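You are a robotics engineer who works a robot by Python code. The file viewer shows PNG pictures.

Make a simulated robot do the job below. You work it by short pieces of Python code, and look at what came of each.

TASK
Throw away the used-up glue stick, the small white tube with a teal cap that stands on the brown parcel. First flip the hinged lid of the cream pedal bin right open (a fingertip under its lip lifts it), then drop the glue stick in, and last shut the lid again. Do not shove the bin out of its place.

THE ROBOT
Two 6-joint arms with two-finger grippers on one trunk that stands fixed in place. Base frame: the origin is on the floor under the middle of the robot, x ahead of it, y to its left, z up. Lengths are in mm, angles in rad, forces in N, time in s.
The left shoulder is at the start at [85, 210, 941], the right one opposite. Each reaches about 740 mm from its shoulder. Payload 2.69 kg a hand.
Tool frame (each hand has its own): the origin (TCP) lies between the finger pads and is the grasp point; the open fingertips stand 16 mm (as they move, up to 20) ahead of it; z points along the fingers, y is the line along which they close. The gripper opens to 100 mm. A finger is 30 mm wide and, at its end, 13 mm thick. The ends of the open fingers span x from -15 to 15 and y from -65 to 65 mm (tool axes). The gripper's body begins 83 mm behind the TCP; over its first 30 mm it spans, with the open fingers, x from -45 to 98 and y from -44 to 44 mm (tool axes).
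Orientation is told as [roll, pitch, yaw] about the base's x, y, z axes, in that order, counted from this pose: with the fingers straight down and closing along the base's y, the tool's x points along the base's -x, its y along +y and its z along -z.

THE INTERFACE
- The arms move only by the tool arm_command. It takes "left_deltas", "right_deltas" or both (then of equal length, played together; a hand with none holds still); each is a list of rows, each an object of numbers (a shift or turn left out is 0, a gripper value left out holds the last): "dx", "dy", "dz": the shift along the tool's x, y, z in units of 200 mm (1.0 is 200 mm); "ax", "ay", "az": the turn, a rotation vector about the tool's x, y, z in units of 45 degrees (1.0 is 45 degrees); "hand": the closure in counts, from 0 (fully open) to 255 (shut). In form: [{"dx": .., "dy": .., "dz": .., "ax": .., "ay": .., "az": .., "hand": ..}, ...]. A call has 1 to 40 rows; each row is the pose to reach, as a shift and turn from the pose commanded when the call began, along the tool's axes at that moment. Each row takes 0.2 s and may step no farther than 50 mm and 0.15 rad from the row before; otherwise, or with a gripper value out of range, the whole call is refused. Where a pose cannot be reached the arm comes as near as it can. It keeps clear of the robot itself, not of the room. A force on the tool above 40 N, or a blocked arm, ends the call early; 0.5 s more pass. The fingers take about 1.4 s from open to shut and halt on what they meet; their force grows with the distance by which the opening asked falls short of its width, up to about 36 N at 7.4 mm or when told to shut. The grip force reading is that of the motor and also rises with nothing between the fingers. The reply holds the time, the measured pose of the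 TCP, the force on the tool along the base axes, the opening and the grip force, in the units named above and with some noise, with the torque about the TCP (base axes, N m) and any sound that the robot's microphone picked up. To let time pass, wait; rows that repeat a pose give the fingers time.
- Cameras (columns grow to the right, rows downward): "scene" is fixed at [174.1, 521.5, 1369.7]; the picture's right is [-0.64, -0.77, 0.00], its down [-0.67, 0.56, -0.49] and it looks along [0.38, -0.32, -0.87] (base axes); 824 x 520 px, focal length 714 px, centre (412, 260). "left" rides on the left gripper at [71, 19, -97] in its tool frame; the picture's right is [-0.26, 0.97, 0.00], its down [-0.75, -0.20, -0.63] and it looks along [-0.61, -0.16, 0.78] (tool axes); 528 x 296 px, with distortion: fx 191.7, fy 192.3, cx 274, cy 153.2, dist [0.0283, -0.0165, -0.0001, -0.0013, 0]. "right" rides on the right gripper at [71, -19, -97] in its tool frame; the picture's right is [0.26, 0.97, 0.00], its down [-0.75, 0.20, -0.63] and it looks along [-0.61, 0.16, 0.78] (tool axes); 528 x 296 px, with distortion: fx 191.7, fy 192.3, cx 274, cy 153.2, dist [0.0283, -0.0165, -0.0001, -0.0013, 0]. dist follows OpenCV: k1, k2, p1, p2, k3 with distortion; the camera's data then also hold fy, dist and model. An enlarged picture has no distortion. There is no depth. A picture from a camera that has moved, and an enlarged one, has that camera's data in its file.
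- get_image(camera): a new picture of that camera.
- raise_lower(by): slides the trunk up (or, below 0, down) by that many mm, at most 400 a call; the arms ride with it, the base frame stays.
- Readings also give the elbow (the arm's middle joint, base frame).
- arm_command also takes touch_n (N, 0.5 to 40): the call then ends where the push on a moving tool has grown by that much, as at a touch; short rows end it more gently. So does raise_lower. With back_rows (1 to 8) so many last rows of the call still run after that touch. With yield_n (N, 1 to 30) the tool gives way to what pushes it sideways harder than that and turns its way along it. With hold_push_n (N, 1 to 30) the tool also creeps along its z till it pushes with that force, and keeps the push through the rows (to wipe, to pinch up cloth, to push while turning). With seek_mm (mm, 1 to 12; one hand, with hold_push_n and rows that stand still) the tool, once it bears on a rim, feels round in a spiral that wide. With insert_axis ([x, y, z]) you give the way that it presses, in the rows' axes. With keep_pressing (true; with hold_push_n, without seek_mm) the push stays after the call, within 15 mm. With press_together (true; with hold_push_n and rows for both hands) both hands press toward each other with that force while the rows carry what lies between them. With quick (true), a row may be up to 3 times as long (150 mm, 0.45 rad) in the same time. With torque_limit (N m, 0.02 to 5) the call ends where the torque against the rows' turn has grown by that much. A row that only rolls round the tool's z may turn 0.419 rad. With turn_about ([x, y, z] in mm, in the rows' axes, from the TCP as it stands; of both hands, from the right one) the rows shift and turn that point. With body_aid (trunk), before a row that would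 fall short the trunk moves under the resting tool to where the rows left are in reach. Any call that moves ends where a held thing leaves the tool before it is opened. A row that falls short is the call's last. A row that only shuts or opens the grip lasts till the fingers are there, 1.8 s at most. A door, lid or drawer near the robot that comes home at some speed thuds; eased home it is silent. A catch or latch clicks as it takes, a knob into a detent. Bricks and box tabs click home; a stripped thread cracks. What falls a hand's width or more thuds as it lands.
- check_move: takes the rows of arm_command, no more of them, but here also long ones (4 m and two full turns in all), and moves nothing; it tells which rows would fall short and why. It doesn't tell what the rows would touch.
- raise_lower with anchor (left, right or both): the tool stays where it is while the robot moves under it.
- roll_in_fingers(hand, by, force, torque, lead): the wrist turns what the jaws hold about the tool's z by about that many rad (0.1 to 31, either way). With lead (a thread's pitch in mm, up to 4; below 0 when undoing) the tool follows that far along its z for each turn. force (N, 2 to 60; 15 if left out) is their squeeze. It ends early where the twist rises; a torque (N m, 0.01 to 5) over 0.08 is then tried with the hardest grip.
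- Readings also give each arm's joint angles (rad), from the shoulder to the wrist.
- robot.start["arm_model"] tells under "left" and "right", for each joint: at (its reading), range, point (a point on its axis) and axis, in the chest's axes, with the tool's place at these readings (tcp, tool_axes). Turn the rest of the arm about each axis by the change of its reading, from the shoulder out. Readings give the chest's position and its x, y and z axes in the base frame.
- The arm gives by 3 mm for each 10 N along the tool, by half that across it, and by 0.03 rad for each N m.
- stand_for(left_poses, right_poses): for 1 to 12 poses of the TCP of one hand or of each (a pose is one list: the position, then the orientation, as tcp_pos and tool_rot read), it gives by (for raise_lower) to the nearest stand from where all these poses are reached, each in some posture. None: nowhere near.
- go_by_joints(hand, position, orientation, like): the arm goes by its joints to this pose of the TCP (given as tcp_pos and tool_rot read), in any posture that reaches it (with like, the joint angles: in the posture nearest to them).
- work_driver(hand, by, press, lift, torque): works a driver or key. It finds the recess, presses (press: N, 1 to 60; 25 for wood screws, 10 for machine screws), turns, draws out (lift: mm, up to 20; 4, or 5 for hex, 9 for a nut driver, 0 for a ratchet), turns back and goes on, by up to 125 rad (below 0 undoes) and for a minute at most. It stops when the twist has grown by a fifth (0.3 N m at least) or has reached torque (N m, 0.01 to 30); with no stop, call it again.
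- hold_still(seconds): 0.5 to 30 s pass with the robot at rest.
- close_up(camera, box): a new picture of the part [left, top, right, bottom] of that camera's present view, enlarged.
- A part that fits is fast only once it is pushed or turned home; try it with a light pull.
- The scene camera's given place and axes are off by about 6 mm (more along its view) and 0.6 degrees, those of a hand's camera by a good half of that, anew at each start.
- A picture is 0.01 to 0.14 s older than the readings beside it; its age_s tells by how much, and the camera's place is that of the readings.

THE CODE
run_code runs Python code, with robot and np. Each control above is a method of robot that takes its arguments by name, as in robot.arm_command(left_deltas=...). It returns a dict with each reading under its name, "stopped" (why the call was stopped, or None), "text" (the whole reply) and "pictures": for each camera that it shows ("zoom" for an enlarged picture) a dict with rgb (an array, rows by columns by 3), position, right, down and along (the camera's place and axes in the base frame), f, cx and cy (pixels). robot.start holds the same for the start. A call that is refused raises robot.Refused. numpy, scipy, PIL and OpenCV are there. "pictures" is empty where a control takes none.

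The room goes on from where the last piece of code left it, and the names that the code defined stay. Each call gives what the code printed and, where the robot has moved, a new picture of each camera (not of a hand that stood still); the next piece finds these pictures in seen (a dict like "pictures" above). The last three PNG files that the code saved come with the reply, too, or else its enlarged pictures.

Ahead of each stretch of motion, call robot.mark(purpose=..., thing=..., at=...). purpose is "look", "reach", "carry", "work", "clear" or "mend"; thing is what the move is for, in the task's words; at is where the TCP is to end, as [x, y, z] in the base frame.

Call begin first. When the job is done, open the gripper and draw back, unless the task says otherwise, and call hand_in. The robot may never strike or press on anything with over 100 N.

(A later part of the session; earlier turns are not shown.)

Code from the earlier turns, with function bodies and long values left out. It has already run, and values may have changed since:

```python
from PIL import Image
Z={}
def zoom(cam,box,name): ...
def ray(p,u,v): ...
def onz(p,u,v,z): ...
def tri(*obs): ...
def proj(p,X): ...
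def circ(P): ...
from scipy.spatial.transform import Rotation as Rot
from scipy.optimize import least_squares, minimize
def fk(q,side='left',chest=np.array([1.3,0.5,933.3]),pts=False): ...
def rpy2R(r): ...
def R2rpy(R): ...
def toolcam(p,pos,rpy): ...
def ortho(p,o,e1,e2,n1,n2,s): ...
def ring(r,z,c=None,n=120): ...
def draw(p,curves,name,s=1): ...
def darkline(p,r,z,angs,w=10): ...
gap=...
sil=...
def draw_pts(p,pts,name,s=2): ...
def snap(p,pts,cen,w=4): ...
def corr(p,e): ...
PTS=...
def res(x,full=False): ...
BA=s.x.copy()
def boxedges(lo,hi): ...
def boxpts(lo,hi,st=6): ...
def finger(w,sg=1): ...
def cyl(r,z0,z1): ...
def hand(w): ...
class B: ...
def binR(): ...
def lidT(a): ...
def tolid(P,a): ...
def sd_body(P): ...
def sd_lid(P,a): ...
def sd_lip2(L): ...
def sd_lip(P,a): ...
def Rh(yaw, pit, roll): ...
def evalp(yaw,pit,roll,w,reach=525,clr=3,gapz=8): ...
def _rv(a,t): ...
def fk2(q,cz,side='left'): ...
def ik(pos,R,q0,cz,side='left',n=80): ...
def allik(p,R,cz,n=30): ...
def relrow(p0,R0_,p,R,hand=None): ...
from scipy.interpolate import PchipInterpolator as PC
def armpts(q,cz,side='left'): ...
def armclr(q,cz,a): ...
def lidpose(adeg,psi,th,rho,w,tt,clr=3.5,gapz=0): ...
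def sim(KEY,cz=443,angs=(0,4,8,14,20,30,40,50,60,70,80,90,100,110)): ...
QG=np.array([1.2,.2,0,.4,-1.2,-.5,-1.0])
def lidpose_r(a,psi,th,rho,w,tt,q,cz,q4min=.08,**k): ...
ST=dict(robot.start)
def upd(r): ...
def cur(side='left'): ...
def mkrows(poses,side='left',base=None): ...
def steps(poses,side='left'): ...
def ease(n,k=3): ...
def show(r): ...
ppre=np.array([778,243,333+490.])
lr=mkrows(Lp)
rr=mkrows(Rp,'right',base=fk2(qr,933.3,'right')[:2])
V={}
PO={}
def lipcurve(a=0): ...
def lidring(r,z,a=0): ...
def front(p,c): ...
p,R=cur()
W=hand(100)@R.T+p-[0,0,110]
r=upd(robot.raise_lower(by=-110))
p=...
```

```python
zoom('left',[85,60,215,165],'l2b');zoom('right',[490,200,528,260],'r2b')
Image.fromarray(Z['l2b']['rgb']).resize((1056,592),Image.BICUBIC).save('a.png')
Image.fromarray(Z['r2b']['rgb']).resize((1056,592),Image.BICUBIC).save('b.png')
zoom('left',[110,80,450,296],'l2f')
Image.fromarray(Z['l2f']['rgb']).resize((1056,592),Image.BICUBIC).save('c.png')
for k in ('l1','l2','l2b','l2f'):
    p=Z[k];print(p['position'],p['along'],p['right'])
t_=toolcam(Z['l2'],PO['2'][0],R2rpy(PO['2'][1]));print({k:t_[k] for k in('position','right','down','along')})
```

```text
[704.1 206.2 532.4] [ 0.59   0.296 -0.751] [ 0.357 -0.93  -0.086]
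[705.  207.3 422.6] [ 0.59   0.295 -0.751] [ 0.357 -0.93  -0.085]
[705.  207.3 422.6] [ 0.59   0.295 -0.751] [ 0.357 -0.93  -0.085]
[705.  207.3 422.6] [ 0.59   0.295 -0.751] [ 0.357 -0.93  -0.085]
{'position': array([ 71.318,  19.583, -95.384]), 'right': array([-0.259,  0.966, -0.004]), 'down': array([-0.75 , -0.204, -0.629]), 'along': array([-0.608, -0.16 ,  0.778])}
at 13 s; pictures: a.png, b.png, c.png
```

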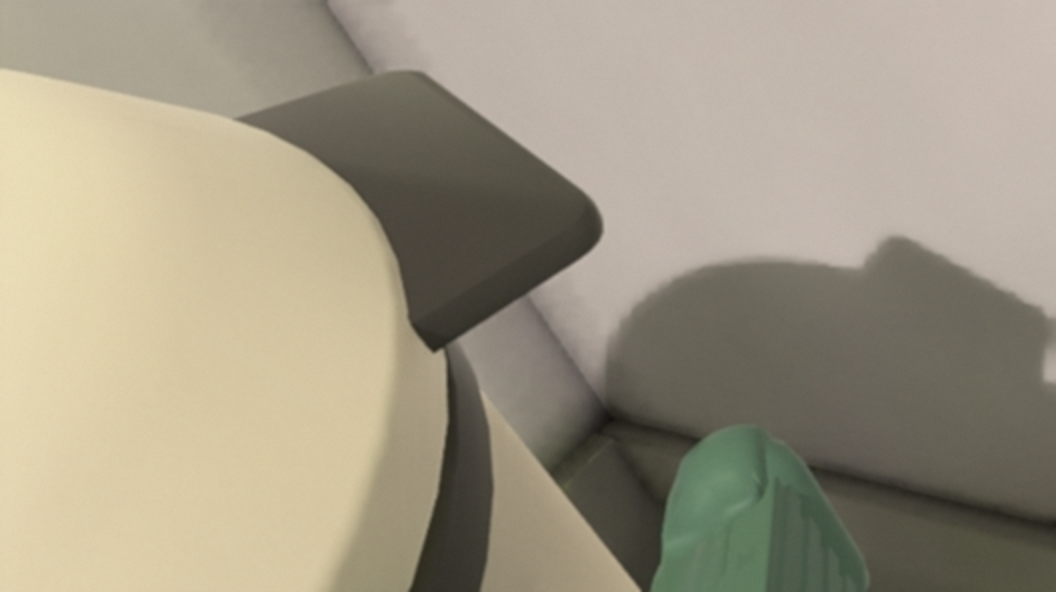

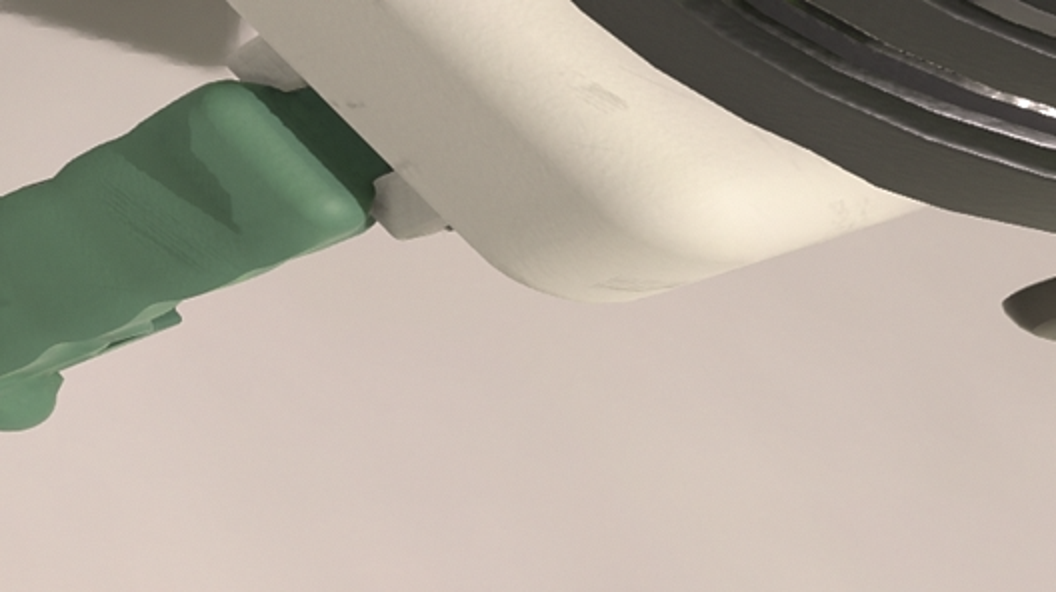

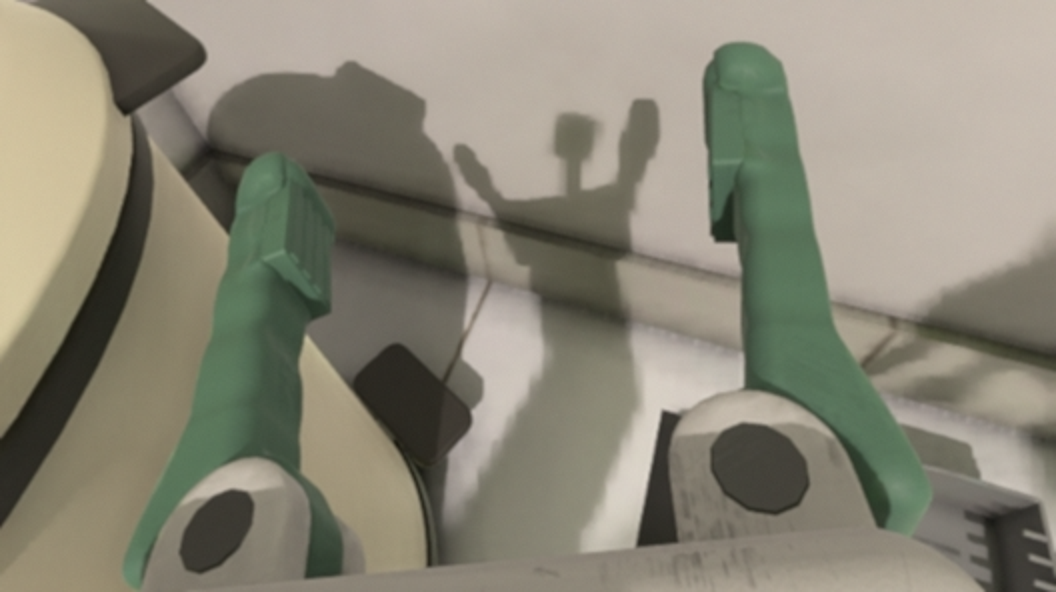

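```python
h2=lambda L:[((u+.5)/2-.5,(v+.5)/2-.5) for u,v in L]
CIRC=[('l2','b',h2([(338,592),(385,495),(412,430),(432,360),(440,305),(436,260)]),.5),
 ('l2','0',h2([(271,592),(330,490),(375,400),(400,330),(412,270)]),.5),
 ('l2b','0',h2([(412,590),(440,485),(448,410),(445,355)]),.4),('l2b','b',h2([(481,590),(493,490),(489,425)]),.4),
 ('l2','1',h2([(193,592),(270,480),(335,370),(370,280),(380,220)]),1.5),
 ('r1','b',h2([(862,33),(815,97),(793,150)]),2.5),('r1','0',h2([(885,48),(835,105),(808,165)]),2.5),
 ('l1','b',h2([(757,350),(754,420),(752,295)]),.8),('l1','0',h2([(749,350),(744,420),(747,295)]),.8),
 ('s_lip','b',[(0,277),(100,298),(190,304),(612,184),(740,92),(815,8)],.4),('s_lip','0',[(0,267),(100,286),(190,291),(606,171),(735,80),(800,0)],.4),
 ('s_bin','1',list(sil['s_bin']),1.),('l_bin','m',list(gap['l_bin']),1.),('r_bin','m',list(gap['r_bin']),1.),('l_bin','1',list(sil['l_bin']),2.)]
TAN=[('l2',h2([(470,285),(535,368),(635,498),(710,592)])),('l1',h2([(745,245),(845,375)])),('r1',h2([(575,0),(785,178)])),('r2',h2([(637,0),(828,162)]))]
LIPO=[('l2b','R',h2([(409,318),(560,234)])),('l2b','O',h2([(430,78),(575,187)])),('l2b','L',h2([(235,119),(370,75)])),
      ('s_lip2','L',[(138,415),(141,305)]),('s_lip2','O',[(190,265),(520,177)]),('s_lip2','R',[(572,199),(617,290)]),('l1','L',h2([(622,112),(650,99)]))]
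PIV=[('l2f','2',-1,h2([(216,531)])[0]),('l2f','2',1,h2([(760,468)])[0]),('s1','1',-1,(636,162)),('s2','2',-1,(672,249))]
def tcp_from_cam(p,R): return np.array(p['position'])-R@np.array([71,19,-97.])
PT={'1':((tcp_from_cam(Z['l1'],PO['1'][1])+PO['1'][0])/2,PO['1'][1]),'2':((tcp_from_cam(Z['l2'],PO['2'][1])+PO['2'][0])/2,PO['2'][1])}
PTS2=[PTS[i] for i in(0,1,2,4,5)]+[[('s_lip',200,287),('r_h',338,241),('l_h',305,10)],[('s_lip',630,262),('r_h',187,95)],[('s_lip',585,142),('r_h',232,150)]]
PTS2[3]=PTS2[3]+[('r2',146,31)]
def view(k): return k[:2] if k[1] in '12' else k[0]+'0'
VW=['l0','l1','l2','r0','r1','r2']
def cams(x):
    E={'s':x[0:6],'l':x[6:12],'r':x[12:18]};D=dict(zip(VW,x[18:54].reshape(6,6)))
    return {k:corr(Z[k],E[k[0]]+D.get(view(k),0)) for k in KEYS},E,D
KEYS=list(Z)
def res2(x):
    cam,E,D=cams(x);cx,cy,yaw,Rb,zb,Rl,z0,z1,zt,ro,h0,h1,xp,yp,zp=x[54:69];r=[]
    r+=list(E['s']/np.array([4,4,6,.007,.007,.007]))
    for k in 'lr': r+=list(E[k]/np.array([2,2,3,.005,.005,.005]))
    for k in D: r+=list(D[k]/np.array([.6,.6,.6,.0015,.0015,.0015]))
    T={'b':(Rb,zb),'0':(Rl,z0),'1':(Rl,z1),'m':((Rb+Rl)/2,(zb+z0)/2)};c=np.array([cx,cy])
    for k,t,L,s in CIRC:
        for uv in L: r.append((np.linalg.norm(onz(cam[k],*uv,T[t][1])[:2]-c)-T[t][0])/s)
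    for k,L in TAN:
        for uv in L:
            o,d=ray(cam[k],*uv);d=d[:2]/np.linalg.norm(d[:2]);w=c-o[:2];r.append((abs(d[0]*w[1]-d[1]*w[0])-Rb)/.6)
    U=np.array([[np.cos(yaw),np.sin(yaw)],[-np.sin(yaw),np.cos(yaw)]])
    for k,t,L in LIPO:
        for uv in L:
            u,v=U@(onz(cam[k],*uv,zt)[:2]-c);hw=h0+(h1-h0)*(u-120)/(ro-120)
            r.append({'O':u-ro,'L':v-hw,'R':-v-hw}[t]/.6)
    for k,n,sg,uv in PIV:
        X=PT[n][0]+PT[n][1]@np.array([xp,sg*yp,zp]);o,d=ray(cam[k],*uv);r+=list(np.cross(d,X-o)/.7)
    Xs=x[69:].reshape(-1,3)
    for X,ob in zip(Xs,PTS2):
        for k,u,v in ob:
            o,d=ray(cam[k],u,v);r+=list(np.cross(d,X-o)/1.2)
    r+=[(Xs[3,2]-2)/2,(Xs[4,2]-2)/2,(xp-15)/3,(Rl-Rb-1)/2]
    return np.array(r)
x0=np.r_[BA[:18],np.zeros(36),665,408,B.yaw,124,336,126,343,352,352,147,38,33,15,30,-73,np.concatenate([tri(*[(Z[k],u,v) for k,u,v in ob])[0] for ob in PTS2])]
s=least_squares(res2,x0,x_scale='jac',loss='soft_l1',max_nfev=30);BA2=s.x
print(s.x[:54].reshape(-1,6));print(dict(zip('cx,cy,yaw,Rb,zb,Rl,z0,z1,zt,ro,h0,h1,xp,yp,zp'.split(','),s.x[54:69].round(3).tolist())));print(s.x[69:].reshape(-1,3));print(np.sqrt(np.mean(s.fun**2)),np.abs(s.fun).max())
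print(np.sqrt(np.diag(np.linalg.inv(s.jac.T@s.jac)))[54:69])
```

```text
[[-1.483 -1.85   3.506  0.004 -0.004 -0.005]
 [ 1.28   1.797 -2.907  0.005  0.004 -0.004]
 [ 1.242  0.955  0.681 -0.005 -0.003 -0.002]
 [ 0.029  0.06   0.097 -0.001 -0.     0.   ]
 [-0.047  0.091  0.066 -0.     0.    -0.   ]
 [ 0.118 -0.03  -0.268  0.001  0.    -0.   ]
 [ 0.309 -0.078 -0.263  0.     0.001 -0.   ]
 [-0.182  0.153  0.212 -0.001 -0.001  0.   ]
 [-0.006  0.006  0.068 -0.    -0.     0.   ]]
{'cx': 663.078, 'cy': 409.752, 'yaw': -0.387, 'Rb': 123.039, 'zb': 336.892, 'Rl': 124.298, 'z0': 347.498, 'z1': 356.247, 'zt': 354.922, 'ro': 143.747, 'h0': 37.771, 'h1': 33.548, 'xp': 10.917, 'yp': 31.972, 'zp': -74.281}
[[459.308 354.639 150.851]
 [457.921 297.802 152.562]
 [454.141 184.594 151.485]
 [868.4   176.162   2.404]
 [629.145 176.406   1.771]
 [562.049 487.486 359.972]
 [536.175 425.684 312.888]
 [542.274 423.738 360.583]]
0.4683865295316576 1.7870001975260408
[1.578 1.059 0.005 0.512 1.82  0.471 1.775 1.825 1.782 0.644 0.42  0.484 1.782 0.64  1.812]
at 13 s; pictures: none, as the robot has not moved
```

```python
B.C=np.array([663.1,409.8,0]);B.R=124.3;B.Rb=123.;B.zg=347.5;B.zl=351.5;B.yaw=-.387;B.ro=143.7;B.hu=-122.;B.hz=351.
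def sd_body(P):
    r=np.linalg.norm(P[:,:2]-B.C[:2],axis=1)-B.Rb;z=P[:,2]-B.zg
    return np.hypot(np.maximum(r,0),np.maximum(z,0))+np.minimum(np.maximum(r,z),0)
EC={'s':BA2[0:6],'l':BA2[6:12],'r':BA2[12:18]}
q=np.array(ST['left_joint angles']);pm,Rm,_,_=fk2(q,443);print('model-meas',pm-PT['2'][0],Rot.from_matrix(Rm@PT['2'][1].T).as_rotvec())
for rho in (-175,-168):
  for th in (7,10):
    for psi in (42,44,46):
        p,R,i,q,tt=lidpose_r(0,psi,th,rho,100,-12,QG,443,clr=2,gapz=6,q4min=.09)
        print(rho,th,psi,round(tt,1),p.round(1),q.round(2),i['ov'],i['cf2'],i['cb'],robot.check_move(left_deltas=mkrows([(p,R)]))['text'][:100])
p=corr(Z['l2'],EC['l'])
F=finger(100,-1)@PT['2'][1].T+PT['2'][0]
draw(p,[front(p,ring(B.R,B.zg,B.C)),lipcurve(),front(p,ring(109,374,B.C)),front(p,ring(75,385,B.C))],'a.png',2)
draw_pts(corr(Z['l2f'],EC['l']),proj(corr(Z['l2f'],EC['l']),F),'b.png')
draw_pts(corr(Z['s2'],EC['s']),proj(corr(Z['s2'],EC['s']),F),'c.png',1)
```

```text
model-meas [ 0.896 -0.289 -0.92 ] [ 0.001  0.    -0.004]
-175 7 42 -18.6 [796.6 275.1 333.4] [ 1.24  0.24  0.    0.09 -1.59 -0.35 -1.11] 8.2 3.7 2.0 every row is in reach
-175 7 44 -19.1 [793.4 277.  333.4] [ 1.23  0.22  0.    0.12 -1.51 -0.4  -1.19] 11.6 2.0 2.0 every row is in reach
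-175 7 46 -21.3 [791.  276.9 333.4] [ 1.25  0.21  0.    0.1  -1.51 -0.44 -1.18] 13.1 2.1 4.2 every row is in reach
-175 10 42 -17.7 [796.8 275.6 332.7] [ 1.26  0.23  0.    0.1  -1.39 -0.35 -1.31] 8.2 3.6 2.0 every row is in reach
-175 10 44 -18.0 [794.2 277.6 332.7] [ 1.26  0.22  0.    0.11 -1.36 -0.4  -1.33] 11.4 2.0 2.1 every row is in reach
-175 10 46 -19.9 [791.7 277.8 333.5] [ 1.27  0.2   0.    0.09 -1.36 -0.44 -1.33] 13.0 2.0 4.0 every row is in reach
-168 7 42 -18.8 [797.8 274.5 340.2] [ 1.26  0.24  0.    0.09 -1.56 -0.35 -1.03] 7.7 3.9 2.0 every row is in reach
-168 7 44 -19.4 [794.7 276.5 340.2] [ 1.25  0.22  0.    0.12 -1.48 -0.4  -1.1 ] 11.1 2.2 2.0 every row is in reach
-168 7 46 -21.0 [792.4 276.9 340.2] [ 1.26  0.21  0.    0.09 -1.5  -0.44 -1.08] 12.9 2.0 3.3 every row is in reach
-168 10 42 -18.6 [798.  274.8 339.2] [ 1.27  0.23  0.    0.09 -1.36 -0.35 -1.22] 7.7 3.9 2.0 every row is in reach
-168 10 44 -18.8 [795.3 276.9 339.2] [ 1.27  0.21  0.    0.11 -1.33 -0.4  -1.24] 10.7 2.3 2.0 every row is in reach
-168 10 46 -20.5 [792.8 277.4 340.2] [ 1.28  0.2   0.    0.1  -1.33 -0.44 -1.24] 12.7 2.0 3.7 every row is in reach
at 13 s; pictures: scene, a.png, b.png, c.png
```

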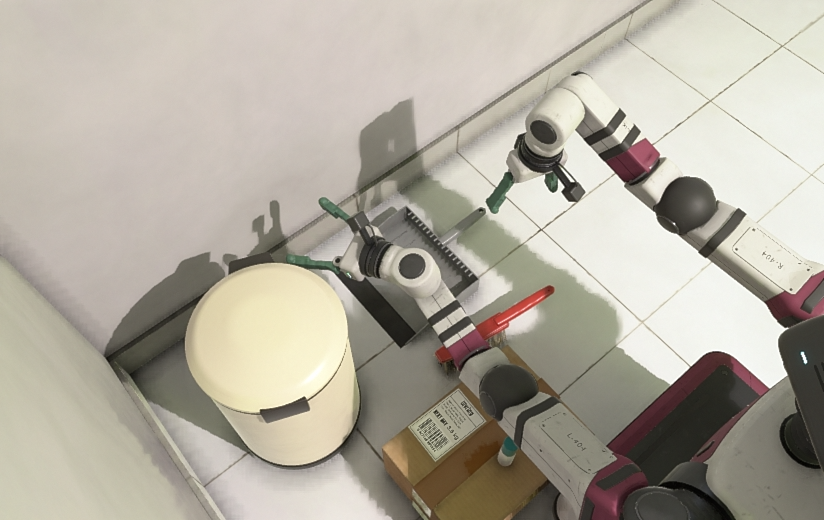

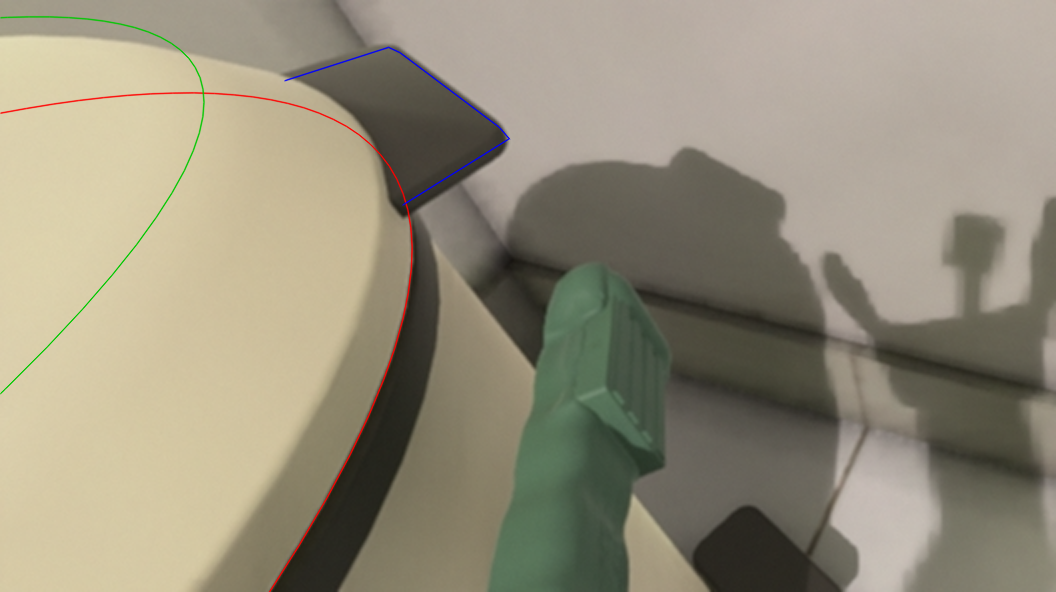

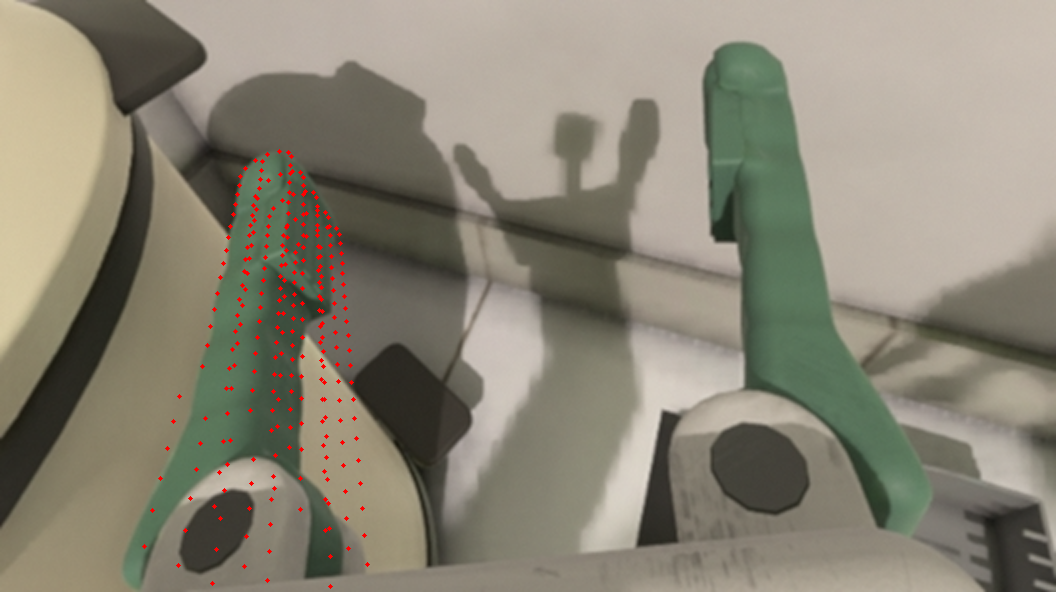

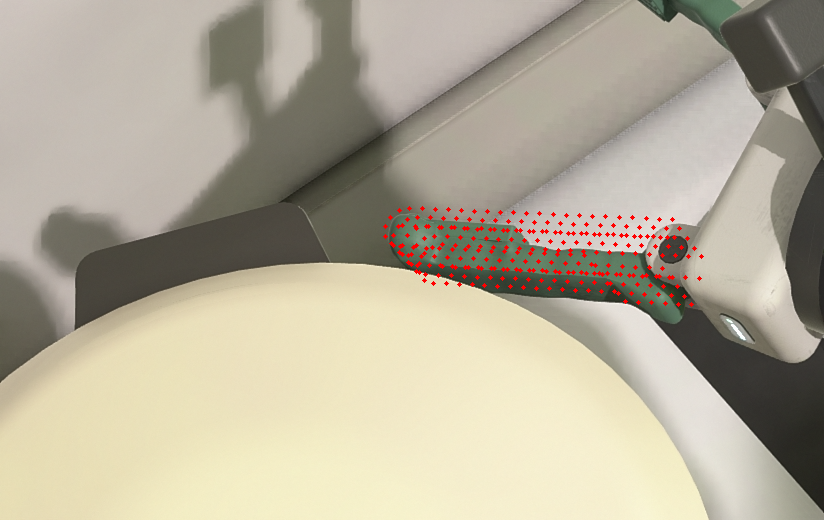

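```python
def finger(w,sg=1):
    ang=np.arcsin((w/2+6.5-30)/86.2);d=np.array([0,np.sin(ang),np.cos(ang)]);n=np.array([0,np.cos(ang),-np.sin(ang)])
    prof=[(s,o) for s in np.arange(0,86.3,2.155) for o in(-6.5,0,np.interp(s,[0,3,18,30],[15,16,8.5,6.5]))]+[(86.2+6.5*np.cos(a),6.5*np.sin(a)) for a in np.radians([-60,-30,0,30,60])]
    P=[]
    for s,o in prof:
        hw=np.interp(s,[0,70,80],[12.5,12.5,15])
        for x in ((-hw,hw) if o==0 and s<87 else (1.5-hw,-6,0,6,hw-1.5)): P.append(np.array([x,30,-73])+s*d+o*n)
    P=np.array(P);P[:,1]*=sg;return P
pU,RU,i,qU,tt=lidpose_r(0,46,9,-172,100,-12,QG,443,clr=2.3,gapz=6,q4min=.09);print(pU,i,qU,tt)
def lerp(A,Bp,s):
    return A[0]+(Bp[0]-A[0])*s, A[1]@Rot.from_rotvec(Rot.from_matrix(A[1].T@Bp[1]).as_rotvec()*s).as_matrix()
P=[lerp(PT['2'],(pU,RU),s) for s in ease(10,2)]
print([round(float(np.minimum(sd_body(hand(100)@R.T+p),sd_lid(hand(100)@R.T+p,0)).min()),1) for p,R in P],[round(float(sd_lip(hand(100)@R.T+p,0).min()),1) for p,R in P])
rows=mkrows(P,base=PT['2']);t=robot.check_move(left_deltas=rows)['text'];print(t)
def look(n,a=0,box=[60,60,320,230],sbox=[200,215,350,310]):
    PO[n]=cur();zoom('left',box,'l'+n);zoom('scene',sbox,'s'+n)
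    PT[n]=((tcp_from_cam(Z['l'+n],PO[n][1])+PO[n][0])/2,PO[n][1])
    for k,s_ in (('l'+n,2),('s'+n,1)):
        p=corr(Z[k],EC[k[0]]);draw(p,[front(p,lidring(B.R,B.zg,a)),lipcurve(a)],k+'.png',s_)
if 'every row' in t and i['ov']>10:
    r=upd(robot.arm_command(left_deltas=rows,touch_n=2.5));show(r);look('3')
```

```text
[792.194 277.258 336.836] {'ov': 12.6, 'cf': 71.2, 'cf2': 2.3, 'ov2': 12.6, 'cb': 4.2} [ 1.27   0.208  0.     0.093 -1.401 -0.441 -1.237] -20.4765625
[17.4, 16.0, 14.1, 12.1, 10.1, 8.1, 6.2, 4.3, 3.0, 2.3] [18.6, 15.7, 13.7, 12.2, 9.8, 8.3, 7.3, 6.6, 6.2, 6.0]
every row is in reach
None {'time': 15.4, 'left_tcp_pos': [790.6, 275.8, 336.6], 'left_tool_rot': [0.702, 1.363, -2.02], 'left_wrist_force': [0.7, -0.5, -0.5], 'left_moment': [-0.02, 0.02, 0.04], 'left_width': 100.0, 'left_grip_force': 0.0, 'left_joint angles': [1.258, 0.206, 0.0, 0.117, -1.375, -0.436, -1.269], 'right_tcp_pos': [596.9, -73.3, 365.2], 'chest position': [-0.1, 0.1, 442.4]}
at 15 s; pictures: scene, left, l3.png, s3.png
```

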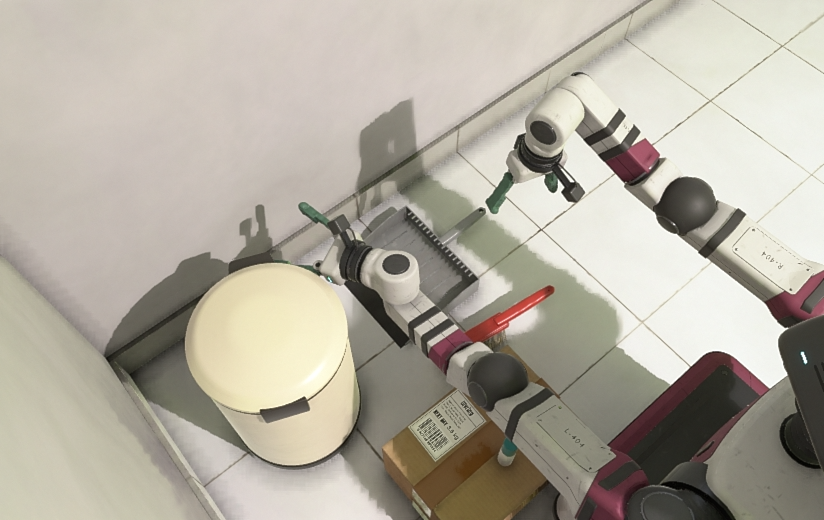

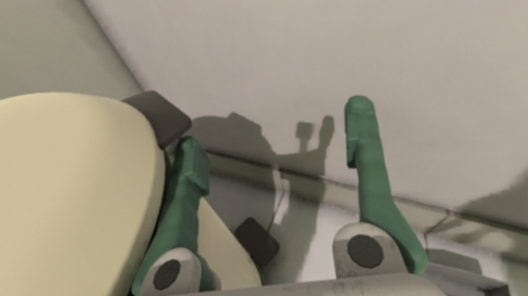

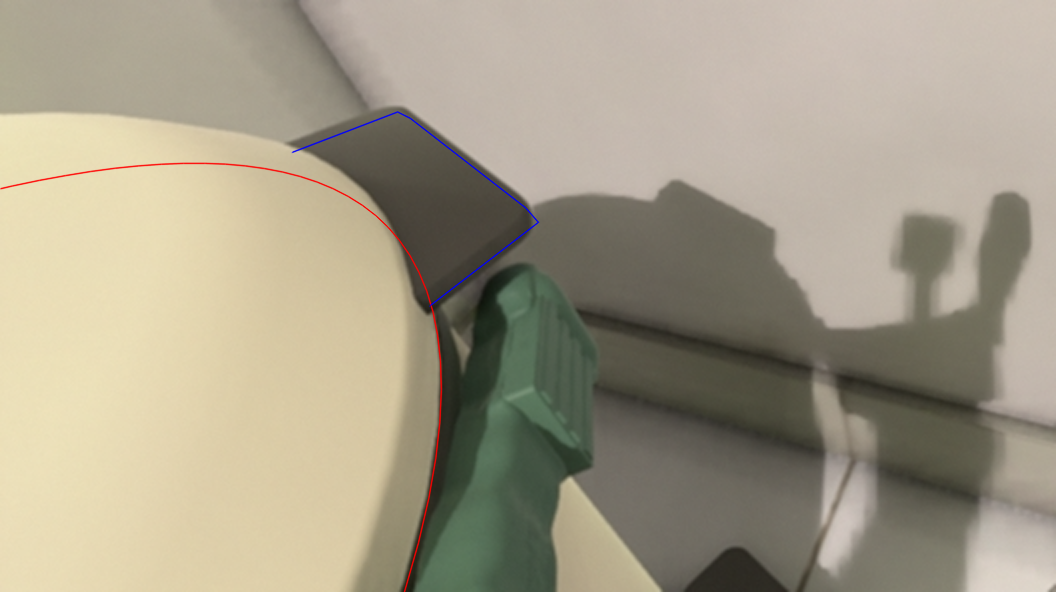

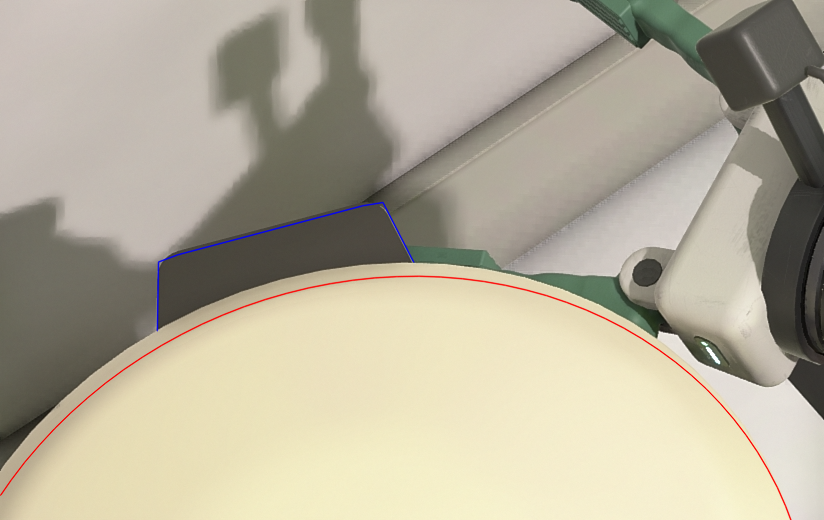

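```python
KEY=np.array([[0,46,9,-172,100,-12],[8,48,10,-168,100,-12],[15,51,12,-161,100,-11],[25,56,14,-150,100,-9],[40,66,13,-127,100,-8],[50,73,12,-112,100,-8],[60,80,10,-100,85,-8],[75,86,8,-90,45,-8],[90,88,8,-90,32,-8],[120,88,8,-90,32,-8]],float)
def build(KEY):
    q=QG.copy();T=[]
    for a,*k in KEY:
        p,R,i,q,tt=lidpose_r(a,*k,q,443,clr=2.3 if a<20 else 3,q4min=.09);T.append(np.r_[tolid(p[None],np.radians(a))[0],k[:4]])
        print(a,p.round(),q.round(2),round(tt),i,armclr(q,443,np.radians(a)))
    return PC(KEY[:,0],np.array(T))
FA=build(KEY)
def arc(a,off=(0,0,0)):
    v=FA(a);RL,tL=lidT(np.radians(a));return RL@(v[:3]+off)+tL,RL@Rh(*v[3:6])
P=[lerp((pU,RU),arc(0),.5),arc(0)]+[arc(a) for a in (1,2.2,3.8,5.8,8,10.5,13,16,19,22,25,27.5,29,30)]
print(steps(P));rows=mkrows(P,base=(pU,RU));t=robot.check_move(left_deltas=rows)['text'];print(t)
if 'every row' in t:
    robot.mark(purpose='work',thing='hinged lid of the pedal bin (flip it open by its lip)',at=[float(x) for x in arc(100)[0].round()])
    r=upd(robot.arm_command(left_deltas=rows));show(r);CMD=P[-1];print(CMD[0]);look('4',np.radians(30),sbox=[130,200,380,430])
```

```text
0.0 [793. 278. 343.] [ 1.27  0.21  0.    0.11 -1.36 -0.45 -1.28] -20 {'ov': 12.3, 'cf': 71.2, 'cf2': 2.3, 'ov2': 12.3, 'cb': 5.2} (93, 54)
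8.0 [797. 283. 388.] [ 1.33  0.23  0.    0.11 -1.41 -0.47 -1.08] -15 {'ov': 13.8, 'cf': 70.4, 'cf2': 2.3, 'ov2': 13.8, 'cb': 5.2} (108, 48)
15.0 [794. 293. 428.] [ 1.34  0.24  0.    0.21 -1.27 -0.53 -1.03] -11 {'ov': 15.9, 'cf': 68.3, 'cf2': 2.3, 'ov2': 15.9, 'cb': 5.8} (113, 53)
25.0 [779. 309. 485.] [ 1.34  0.25  0.    0.4  -1.09 -0.66 -0.93] -9 {'ov': 16.7, 'cf': 70.6, 'cf2': 3.0, 'ov2': 16.7, 'cb': 10.4} (114, 59)
40.0 [734. 346. 557.] [ 1.33  0.29  0.    0.68 -1.   -0.9  -0.49] -8 {'ov': 16.8, 'cf': 74.6, 'cf2': 5.7, 'ov2': 16.8, 'cb': 13.1} (115, 68)
50.0 [690. 374. 587.] [ 1.3   0.33  0.    0.9  -0.93 -1.07 -0.2 ] -8 {'ov': 16.5, 'cf': 70.3, 'cf2': 7.0, 'ov2': 16.5, 'cb': 14.4} (111, 68)
60.0 [643. 395. 601.] [ 1.27  0.36  0.    1.09 -0.91 -1.26  0.07] -8 {'ov': 16.6, 'cf': 57.2, 'cf2': 5.7, 'ov2': 16.6, 'cb': 21.9} (106, 69)
75.0 [586. 415. 610.] [ 1.22  0.41  0.    1.33 -0.87 -1.45  0.37] -8 {'ov': 16.5, 'cf': 24.0, 'cf2': 4.4, 'ov2': 16.5, 'cb': 6.5} (101, 58)
90.0 [527. 439. 614.] [ 1.13  0.51  0.    1.63 -0.78 -1.6   0.48] -8 {'ov': 16.5, 'cf': 16.2, 'cf2': 4.2, 'ov2': 16.5, 'cb': 3.3} (99, 50)
120.0 [407. 488. 571.] [ 0.72  0.88  0.    2.2  -0.53 -1.87  1.1 ] -8 {'ov': 16.5, 'cf': 16.2, 'cf2': 4.2, 'ov2': 16.5, 'cb': 3.3} (147, 56)
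(np.float64(18.3), 0.115)
every row is in reach
None {'time': 19.2, 'left_tcp_pos': [767.7, 320.0, 510.3], 'left_tool_rot': [1.616, 0.478, -0.952], 'left_wrist_force': [0.2, -0.3, -1.4], 'left_moment': [-0.05, -0.02, 0.01], 'left_width': 100.0, 'left_grip_force': 0.0, 'left_joint angles': [1.346, 0.262, 0.0, 0.48, -1.063, -0.728, -0.787], 'right_tcp_pos': [597.0, -73.3, 365.0], 'chest position': [0.0, 0.1, 442.4]}
[767.048 319.789 511.304]
at 19 s; pictures: scene, left, l4.png, s4.png
```

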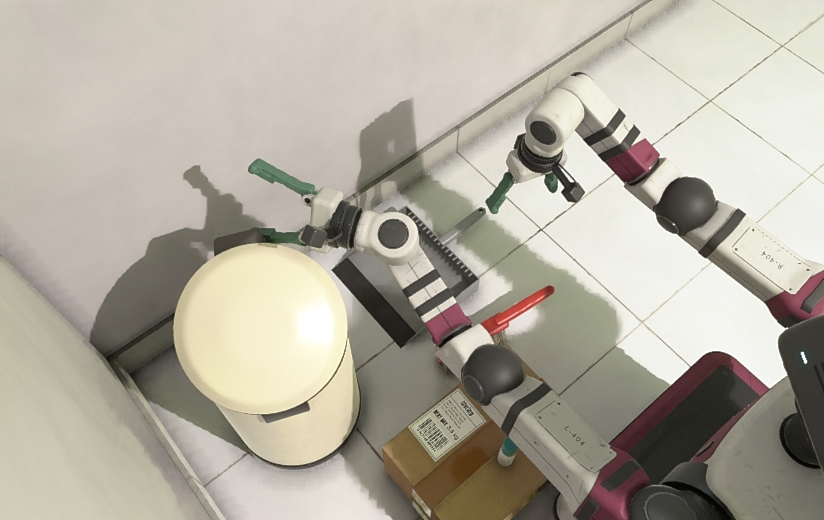

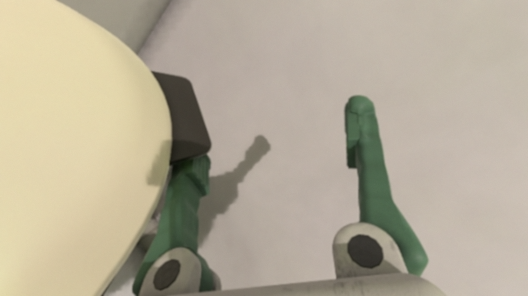

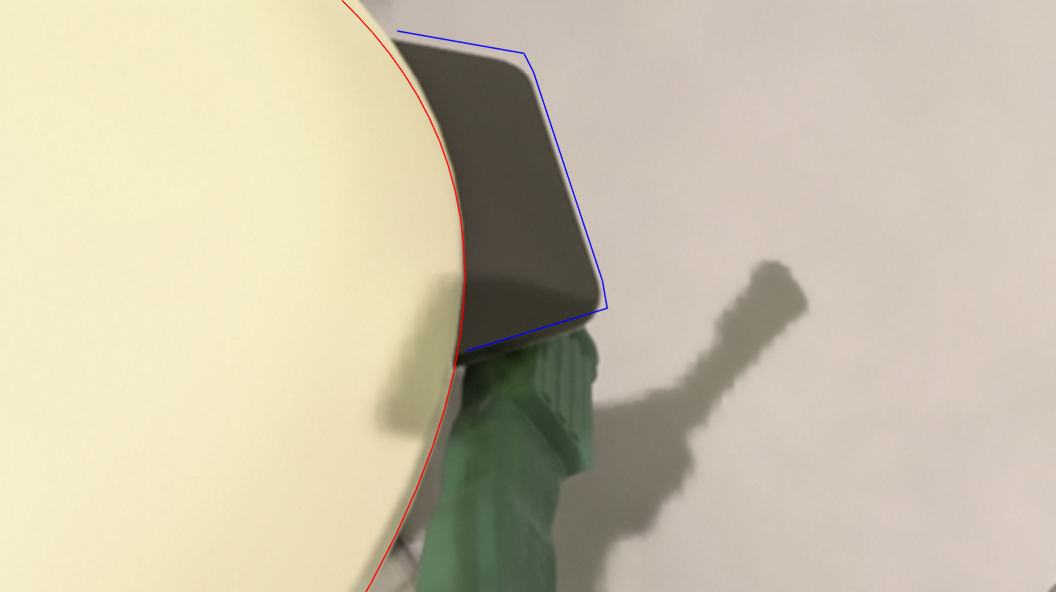

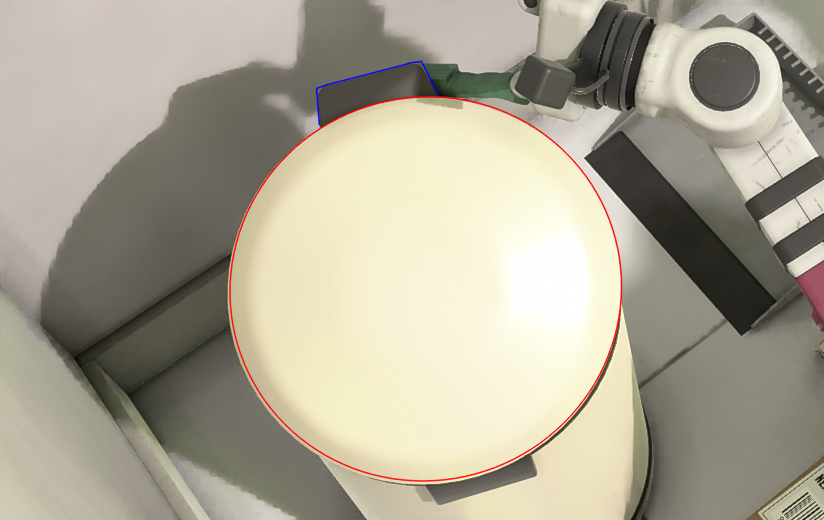

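```python
KEY=np.array([[0,46,9,-172,100,-12],[8,48,10,-168,100,-12],[15,51,12,-161,100,-11],[25,56,14,-150,100,-9],[40,66,13,-127,100,-8],[50,73,12,-112,100,-8],[60,80,12,-100,85,-8],[75,86,12,-90,42,-8],[90,88,12,-90,42,-8],[120,88,12,-90,42,-8]],float)
FA=build(KEY)
cnt=lambda w:255*(1-w/100)
P=[(*arc(a,(-np.interp(a,[30,50],[0,1.5]),0,0)),cnt(FA(min(a+2,75))[6])) for a in (31,33,35.5,38,40.5,43.2,46,49,52,55,58,61,64,67,70,72.5,74.2,75)]
print(steps(P));rows=mkrows(P,base=CMD[:2]);t=robot.check_move(left_deltas=rows)['text'];print(t)
if 'every row' in t:
    r=upd(robot.arm_command(left_deltas=rows));show(r);CMD=P[-1];print(CMD[0]);look('5',np.radians(75),box=[130,50,390,220],sbox=[100,250,400,470])
```

```text
0.0 [793. 278. 343.] [ 1.27  0.21  0.    0.11 -1.36 -0.45 -1.28] -20 {'ov': 12.3, 'cf': 71.2, 'cf2': 2.3, 'ov2': 12.3, 'cb': 5.2} (93, 54)
8.0 [797. 283. 388.] [ 1.33  0.23  0.    0.11 -1.41 -0.47 -1.08] -15 {'ov': 13.8, 'cf': 70.4, 'cf2': 2.3, 'ov2': 13.8, 'cb': 5.2} (108, 48)
15.0 [794. 293. 428.] [ 1.34  0.24  0.    0.21 -1.27 -0.53 -1.03] -11 {'ov': 15.9, 'cf': 68.3, 'cf2': 2.3, 'ov2': 15.9, 'cb': 5.8} (113, 53)
25.0 [779. 309. 485.] [ 1.34  0.25  0.    0.4  -1.09 -0.66 -0.93] -9 {'ov': 16.7, 'cf': 70.6, 'cf2': 3.0, 'ov2': 16.7, 'cb': 10.4} (114, 59)
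40.0 [734. 346. 557.] [ 1.33  0.29  0.    0.68 -1.   -0.9  -0.49] -8 {'ov': 16.8, 'cf': 74.6, 'cf2': 5.7, 'ov2': 16.8, 'cb': 13.1} (115, 68)
50.0 [690. 374. 587.] [ 1.3   0.33  0.    0.9  -0.93 -1.07 -0.2 ] -8 {'ov': 16.5, 'cf': 70.3, 'cf2': 7.0, 'ov2': 16.5, 'cb': 14.4} (111, 68)
60.0 [645. 396. 601.] [ 1.27  0.37  0.    1.11 -0.86 -1.26  0.04] -8 {'ov': 16.6, 'cf': 57.0, 'cf2': 5.8, 'ov2': 16.6, 'cb': 21.4} (107, 67)
75.0 [589. 416. 610.] [ 1.21  0.43  0.    1.38 -0.78 -1.45  0.33] -8 {'ov': 16.5, 'cf': 20.7, 'cf2': 4.4, 'ov2': 16.5, 'cb': 9.2} (101, 58)
90.0 [526. 442. 614.] [ 1.1   0.55  0.    1.7  -0.67 -1.61  0.46] -8 {'ov': 16.5, 'cf': 20.5, 'cf2': 4.3, 'ov2': 16.5, 'cb': 10.3} (102, 53)
120.0 [406. 491. 570.] [ 0.62  0.99  0.    2.26 -0.43 -1.84  1.22] -8 {'ov': 16.5, 'cf': 20.5, 'cf2': 4.3, 'ov2': 16.5, 'cb': 10.3} (169, 65)
(np.float64(17.6), 0.137)
every row is in reach
None {'time': 23.1, 'left_tcp_pos': [589.5, 416.7, 608.8], 'left_tool_rot': [1.606, -1.298, -0.646], 'left_wrist_force': [-0.1, 0.7, 0.2], 'left_moment': [0.02, 0.0, -0.01], 'left_width': 41.8, 'left_grip_force': 0.1, 'left_joint angles': [1.208, 0.433, 0.0, 1.382, -0.777, -1.45, 0.328], 'right_tcp_pos': [596.9, -73.3, 365.1], 'chest position': [-0.1, 0.1, 442.4]}
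[588.672 415.878 608.091]
at 23 s; pictures: scene, left, l5.png, s5.png
```

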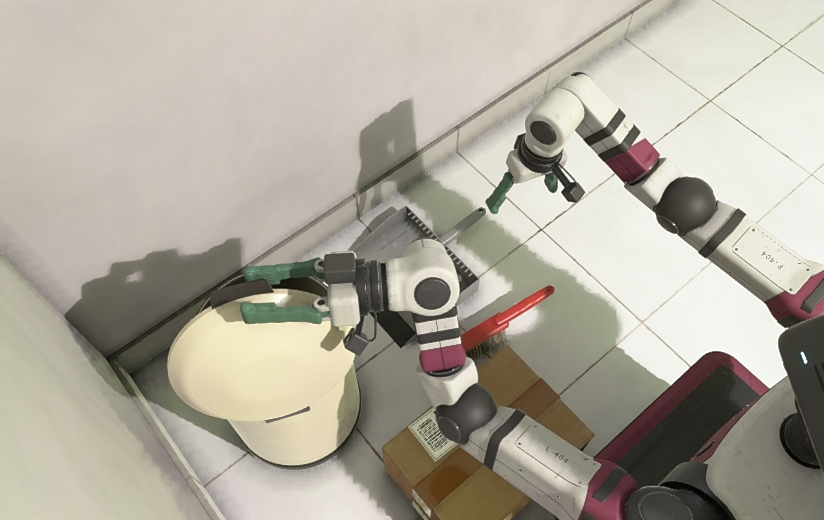

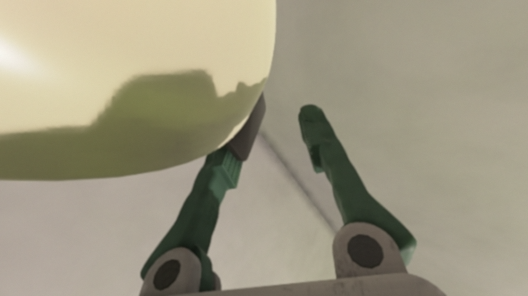

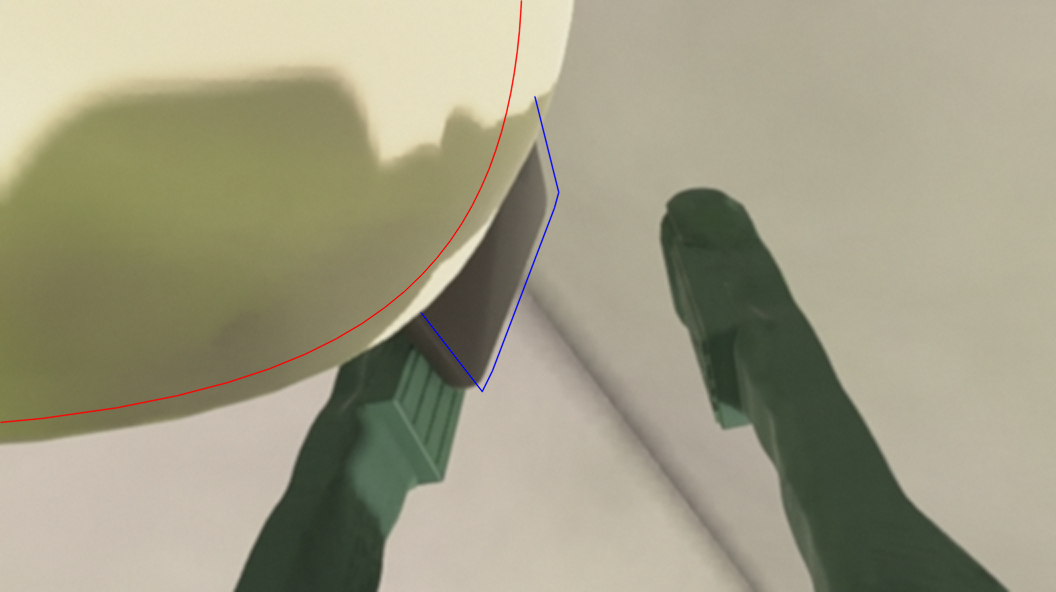

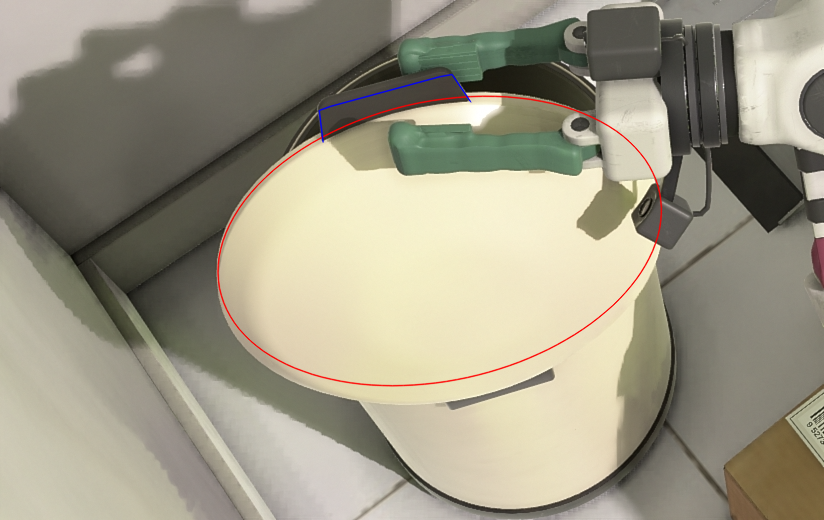

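```python
OFF=(-1.5,0,0)
P=[arc(a,OFF) for a in (76,78,80.5,83,85.5,88,90.5,92.5,94,95)]
rows=mkrows(P,base=CMD[:2]);t=robot.check_move(left_deltas=rows)['text'];print(t)
if 'every row' in t:
    r=upd(robot.arm_command(left_deltas=rows));print(r['text']);CMD=P[-1];print(CMD[0]);look('6',np.radians(95),box=[130,50,390,220],sbox=[100,250,400,470])
```

```text
every row is in reach
time: 25.4
left_tcp_pos: [506.0, 450.5, 609.5]
left_tool_rot: [-2.154, -1.481, 3.128]
left_wrist_force: [0.2, 0.3, 0.1]
left_moment: [0.01, 0.03, 0.02]
left_width: 41.4
left_grip_force: 0.0
left_joint angles: [1.049, 0.609, 0.0, 1.799, -0.632, -1.648, 0.534]
left_elbow: [335.6, 323.8, 369.9]
right_tcp_pos: [597.0, -73.3, 365.1]
right_tool_rot: [0.043, -0.098, -0.275]
right_wrist_force: [0.4, -0.1, 0.7]
right_moment: [0.01, 0.0, -0.01]
right_width: 99.8
right_grip_force: 0.0
right_joint angles: [1.555, 0.22, 0.0, 0.585, -2.81, 1.981, -2.615]
right_elbow: [376.3, -177.6, 475.4]
left joints allow a turn about the tool's z of: [3.491, -2.443]
trunk travel left (down, up): [-1.0, 939.0]
chest position: [-0.1, 0.1, 442.4]
chest axes: [[1.0, 0.0001, -0.0003], [-0.0001, 1.0, 0.0], [0.0003, 0.0, 1.0]]
[504.554 450.642 610.24 ]
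at 26 s; pictures: scene, left, l6.png, s6.png
```

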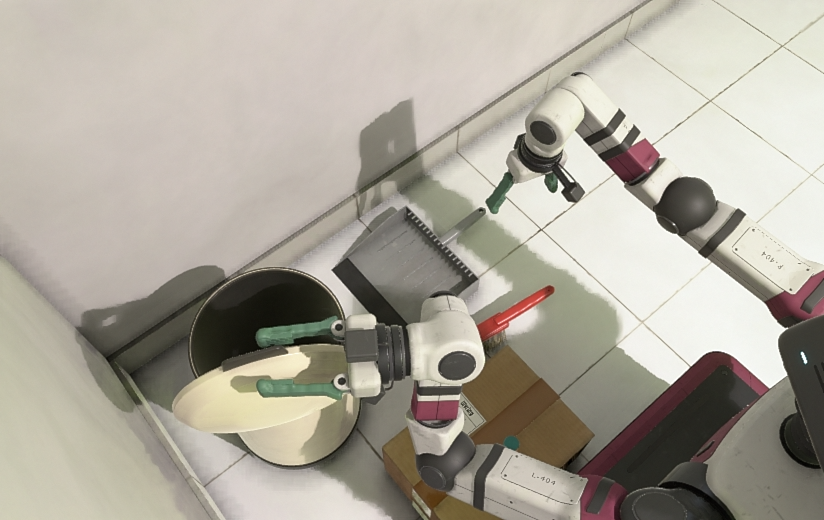

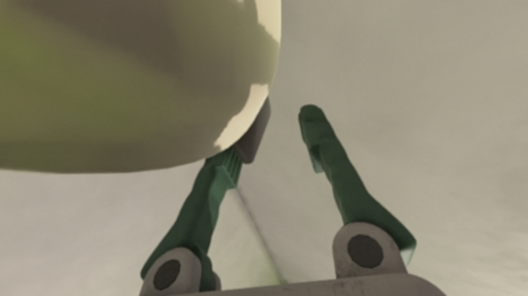

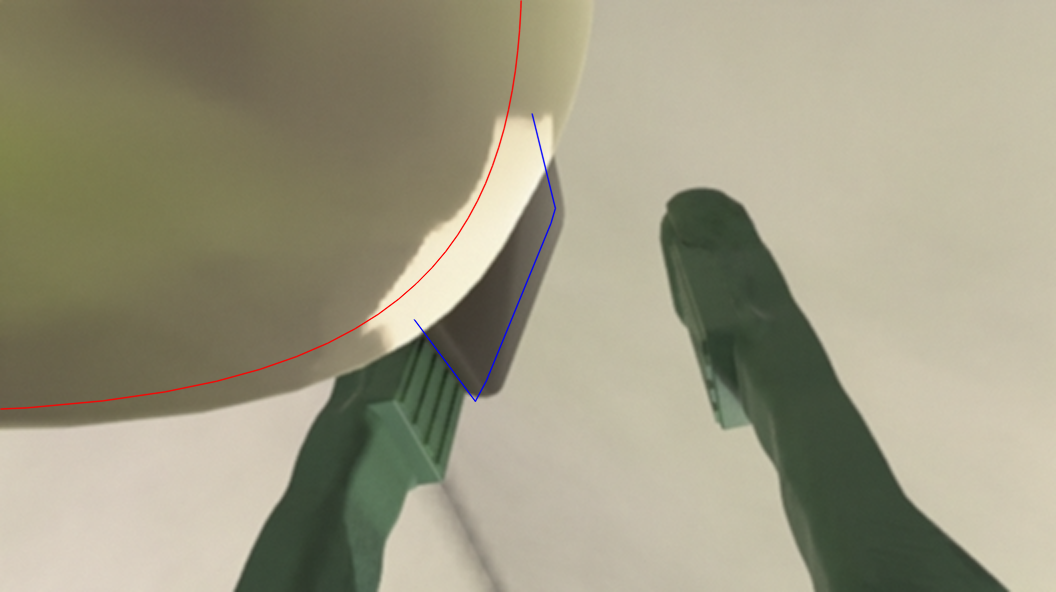

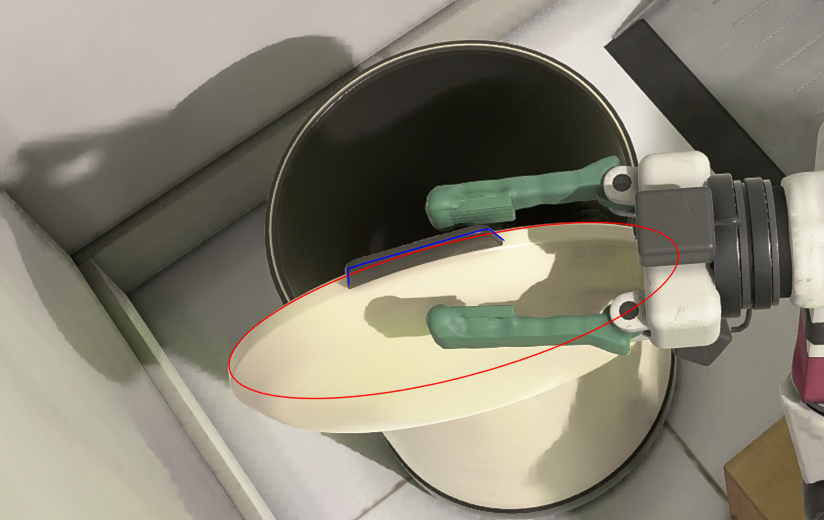

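```python
r=upd(robot.hold_still(seconds=1));show(r);look('7',np.radians(95),box=[130,50,390,220],sbox=[100,250,400,470])
```

```text
None {'time': 26.5, 'left_tcp_pos': [506.1, 450.4, 609.6], 'left_tool_rot': [-2.152, -1.481, 3.128], 'left_wrist_force': [0.5, -0.7, -0.3], 'left_moment': [0.03, 0.03, 0.02], 'left_width': 41.4, 'left_grip_force': 0.1, 'left_joint angles': [1.049, 0.607, 0.0, 1.799, -0.634, -1.648, 0.534], 'right_tcp_pos': [596.9, -73.3, 365.1], 'chest position': [-0.1, 0.2, 442.4]}
at 27 s; pictures: scene, l7.png, s7.png
```

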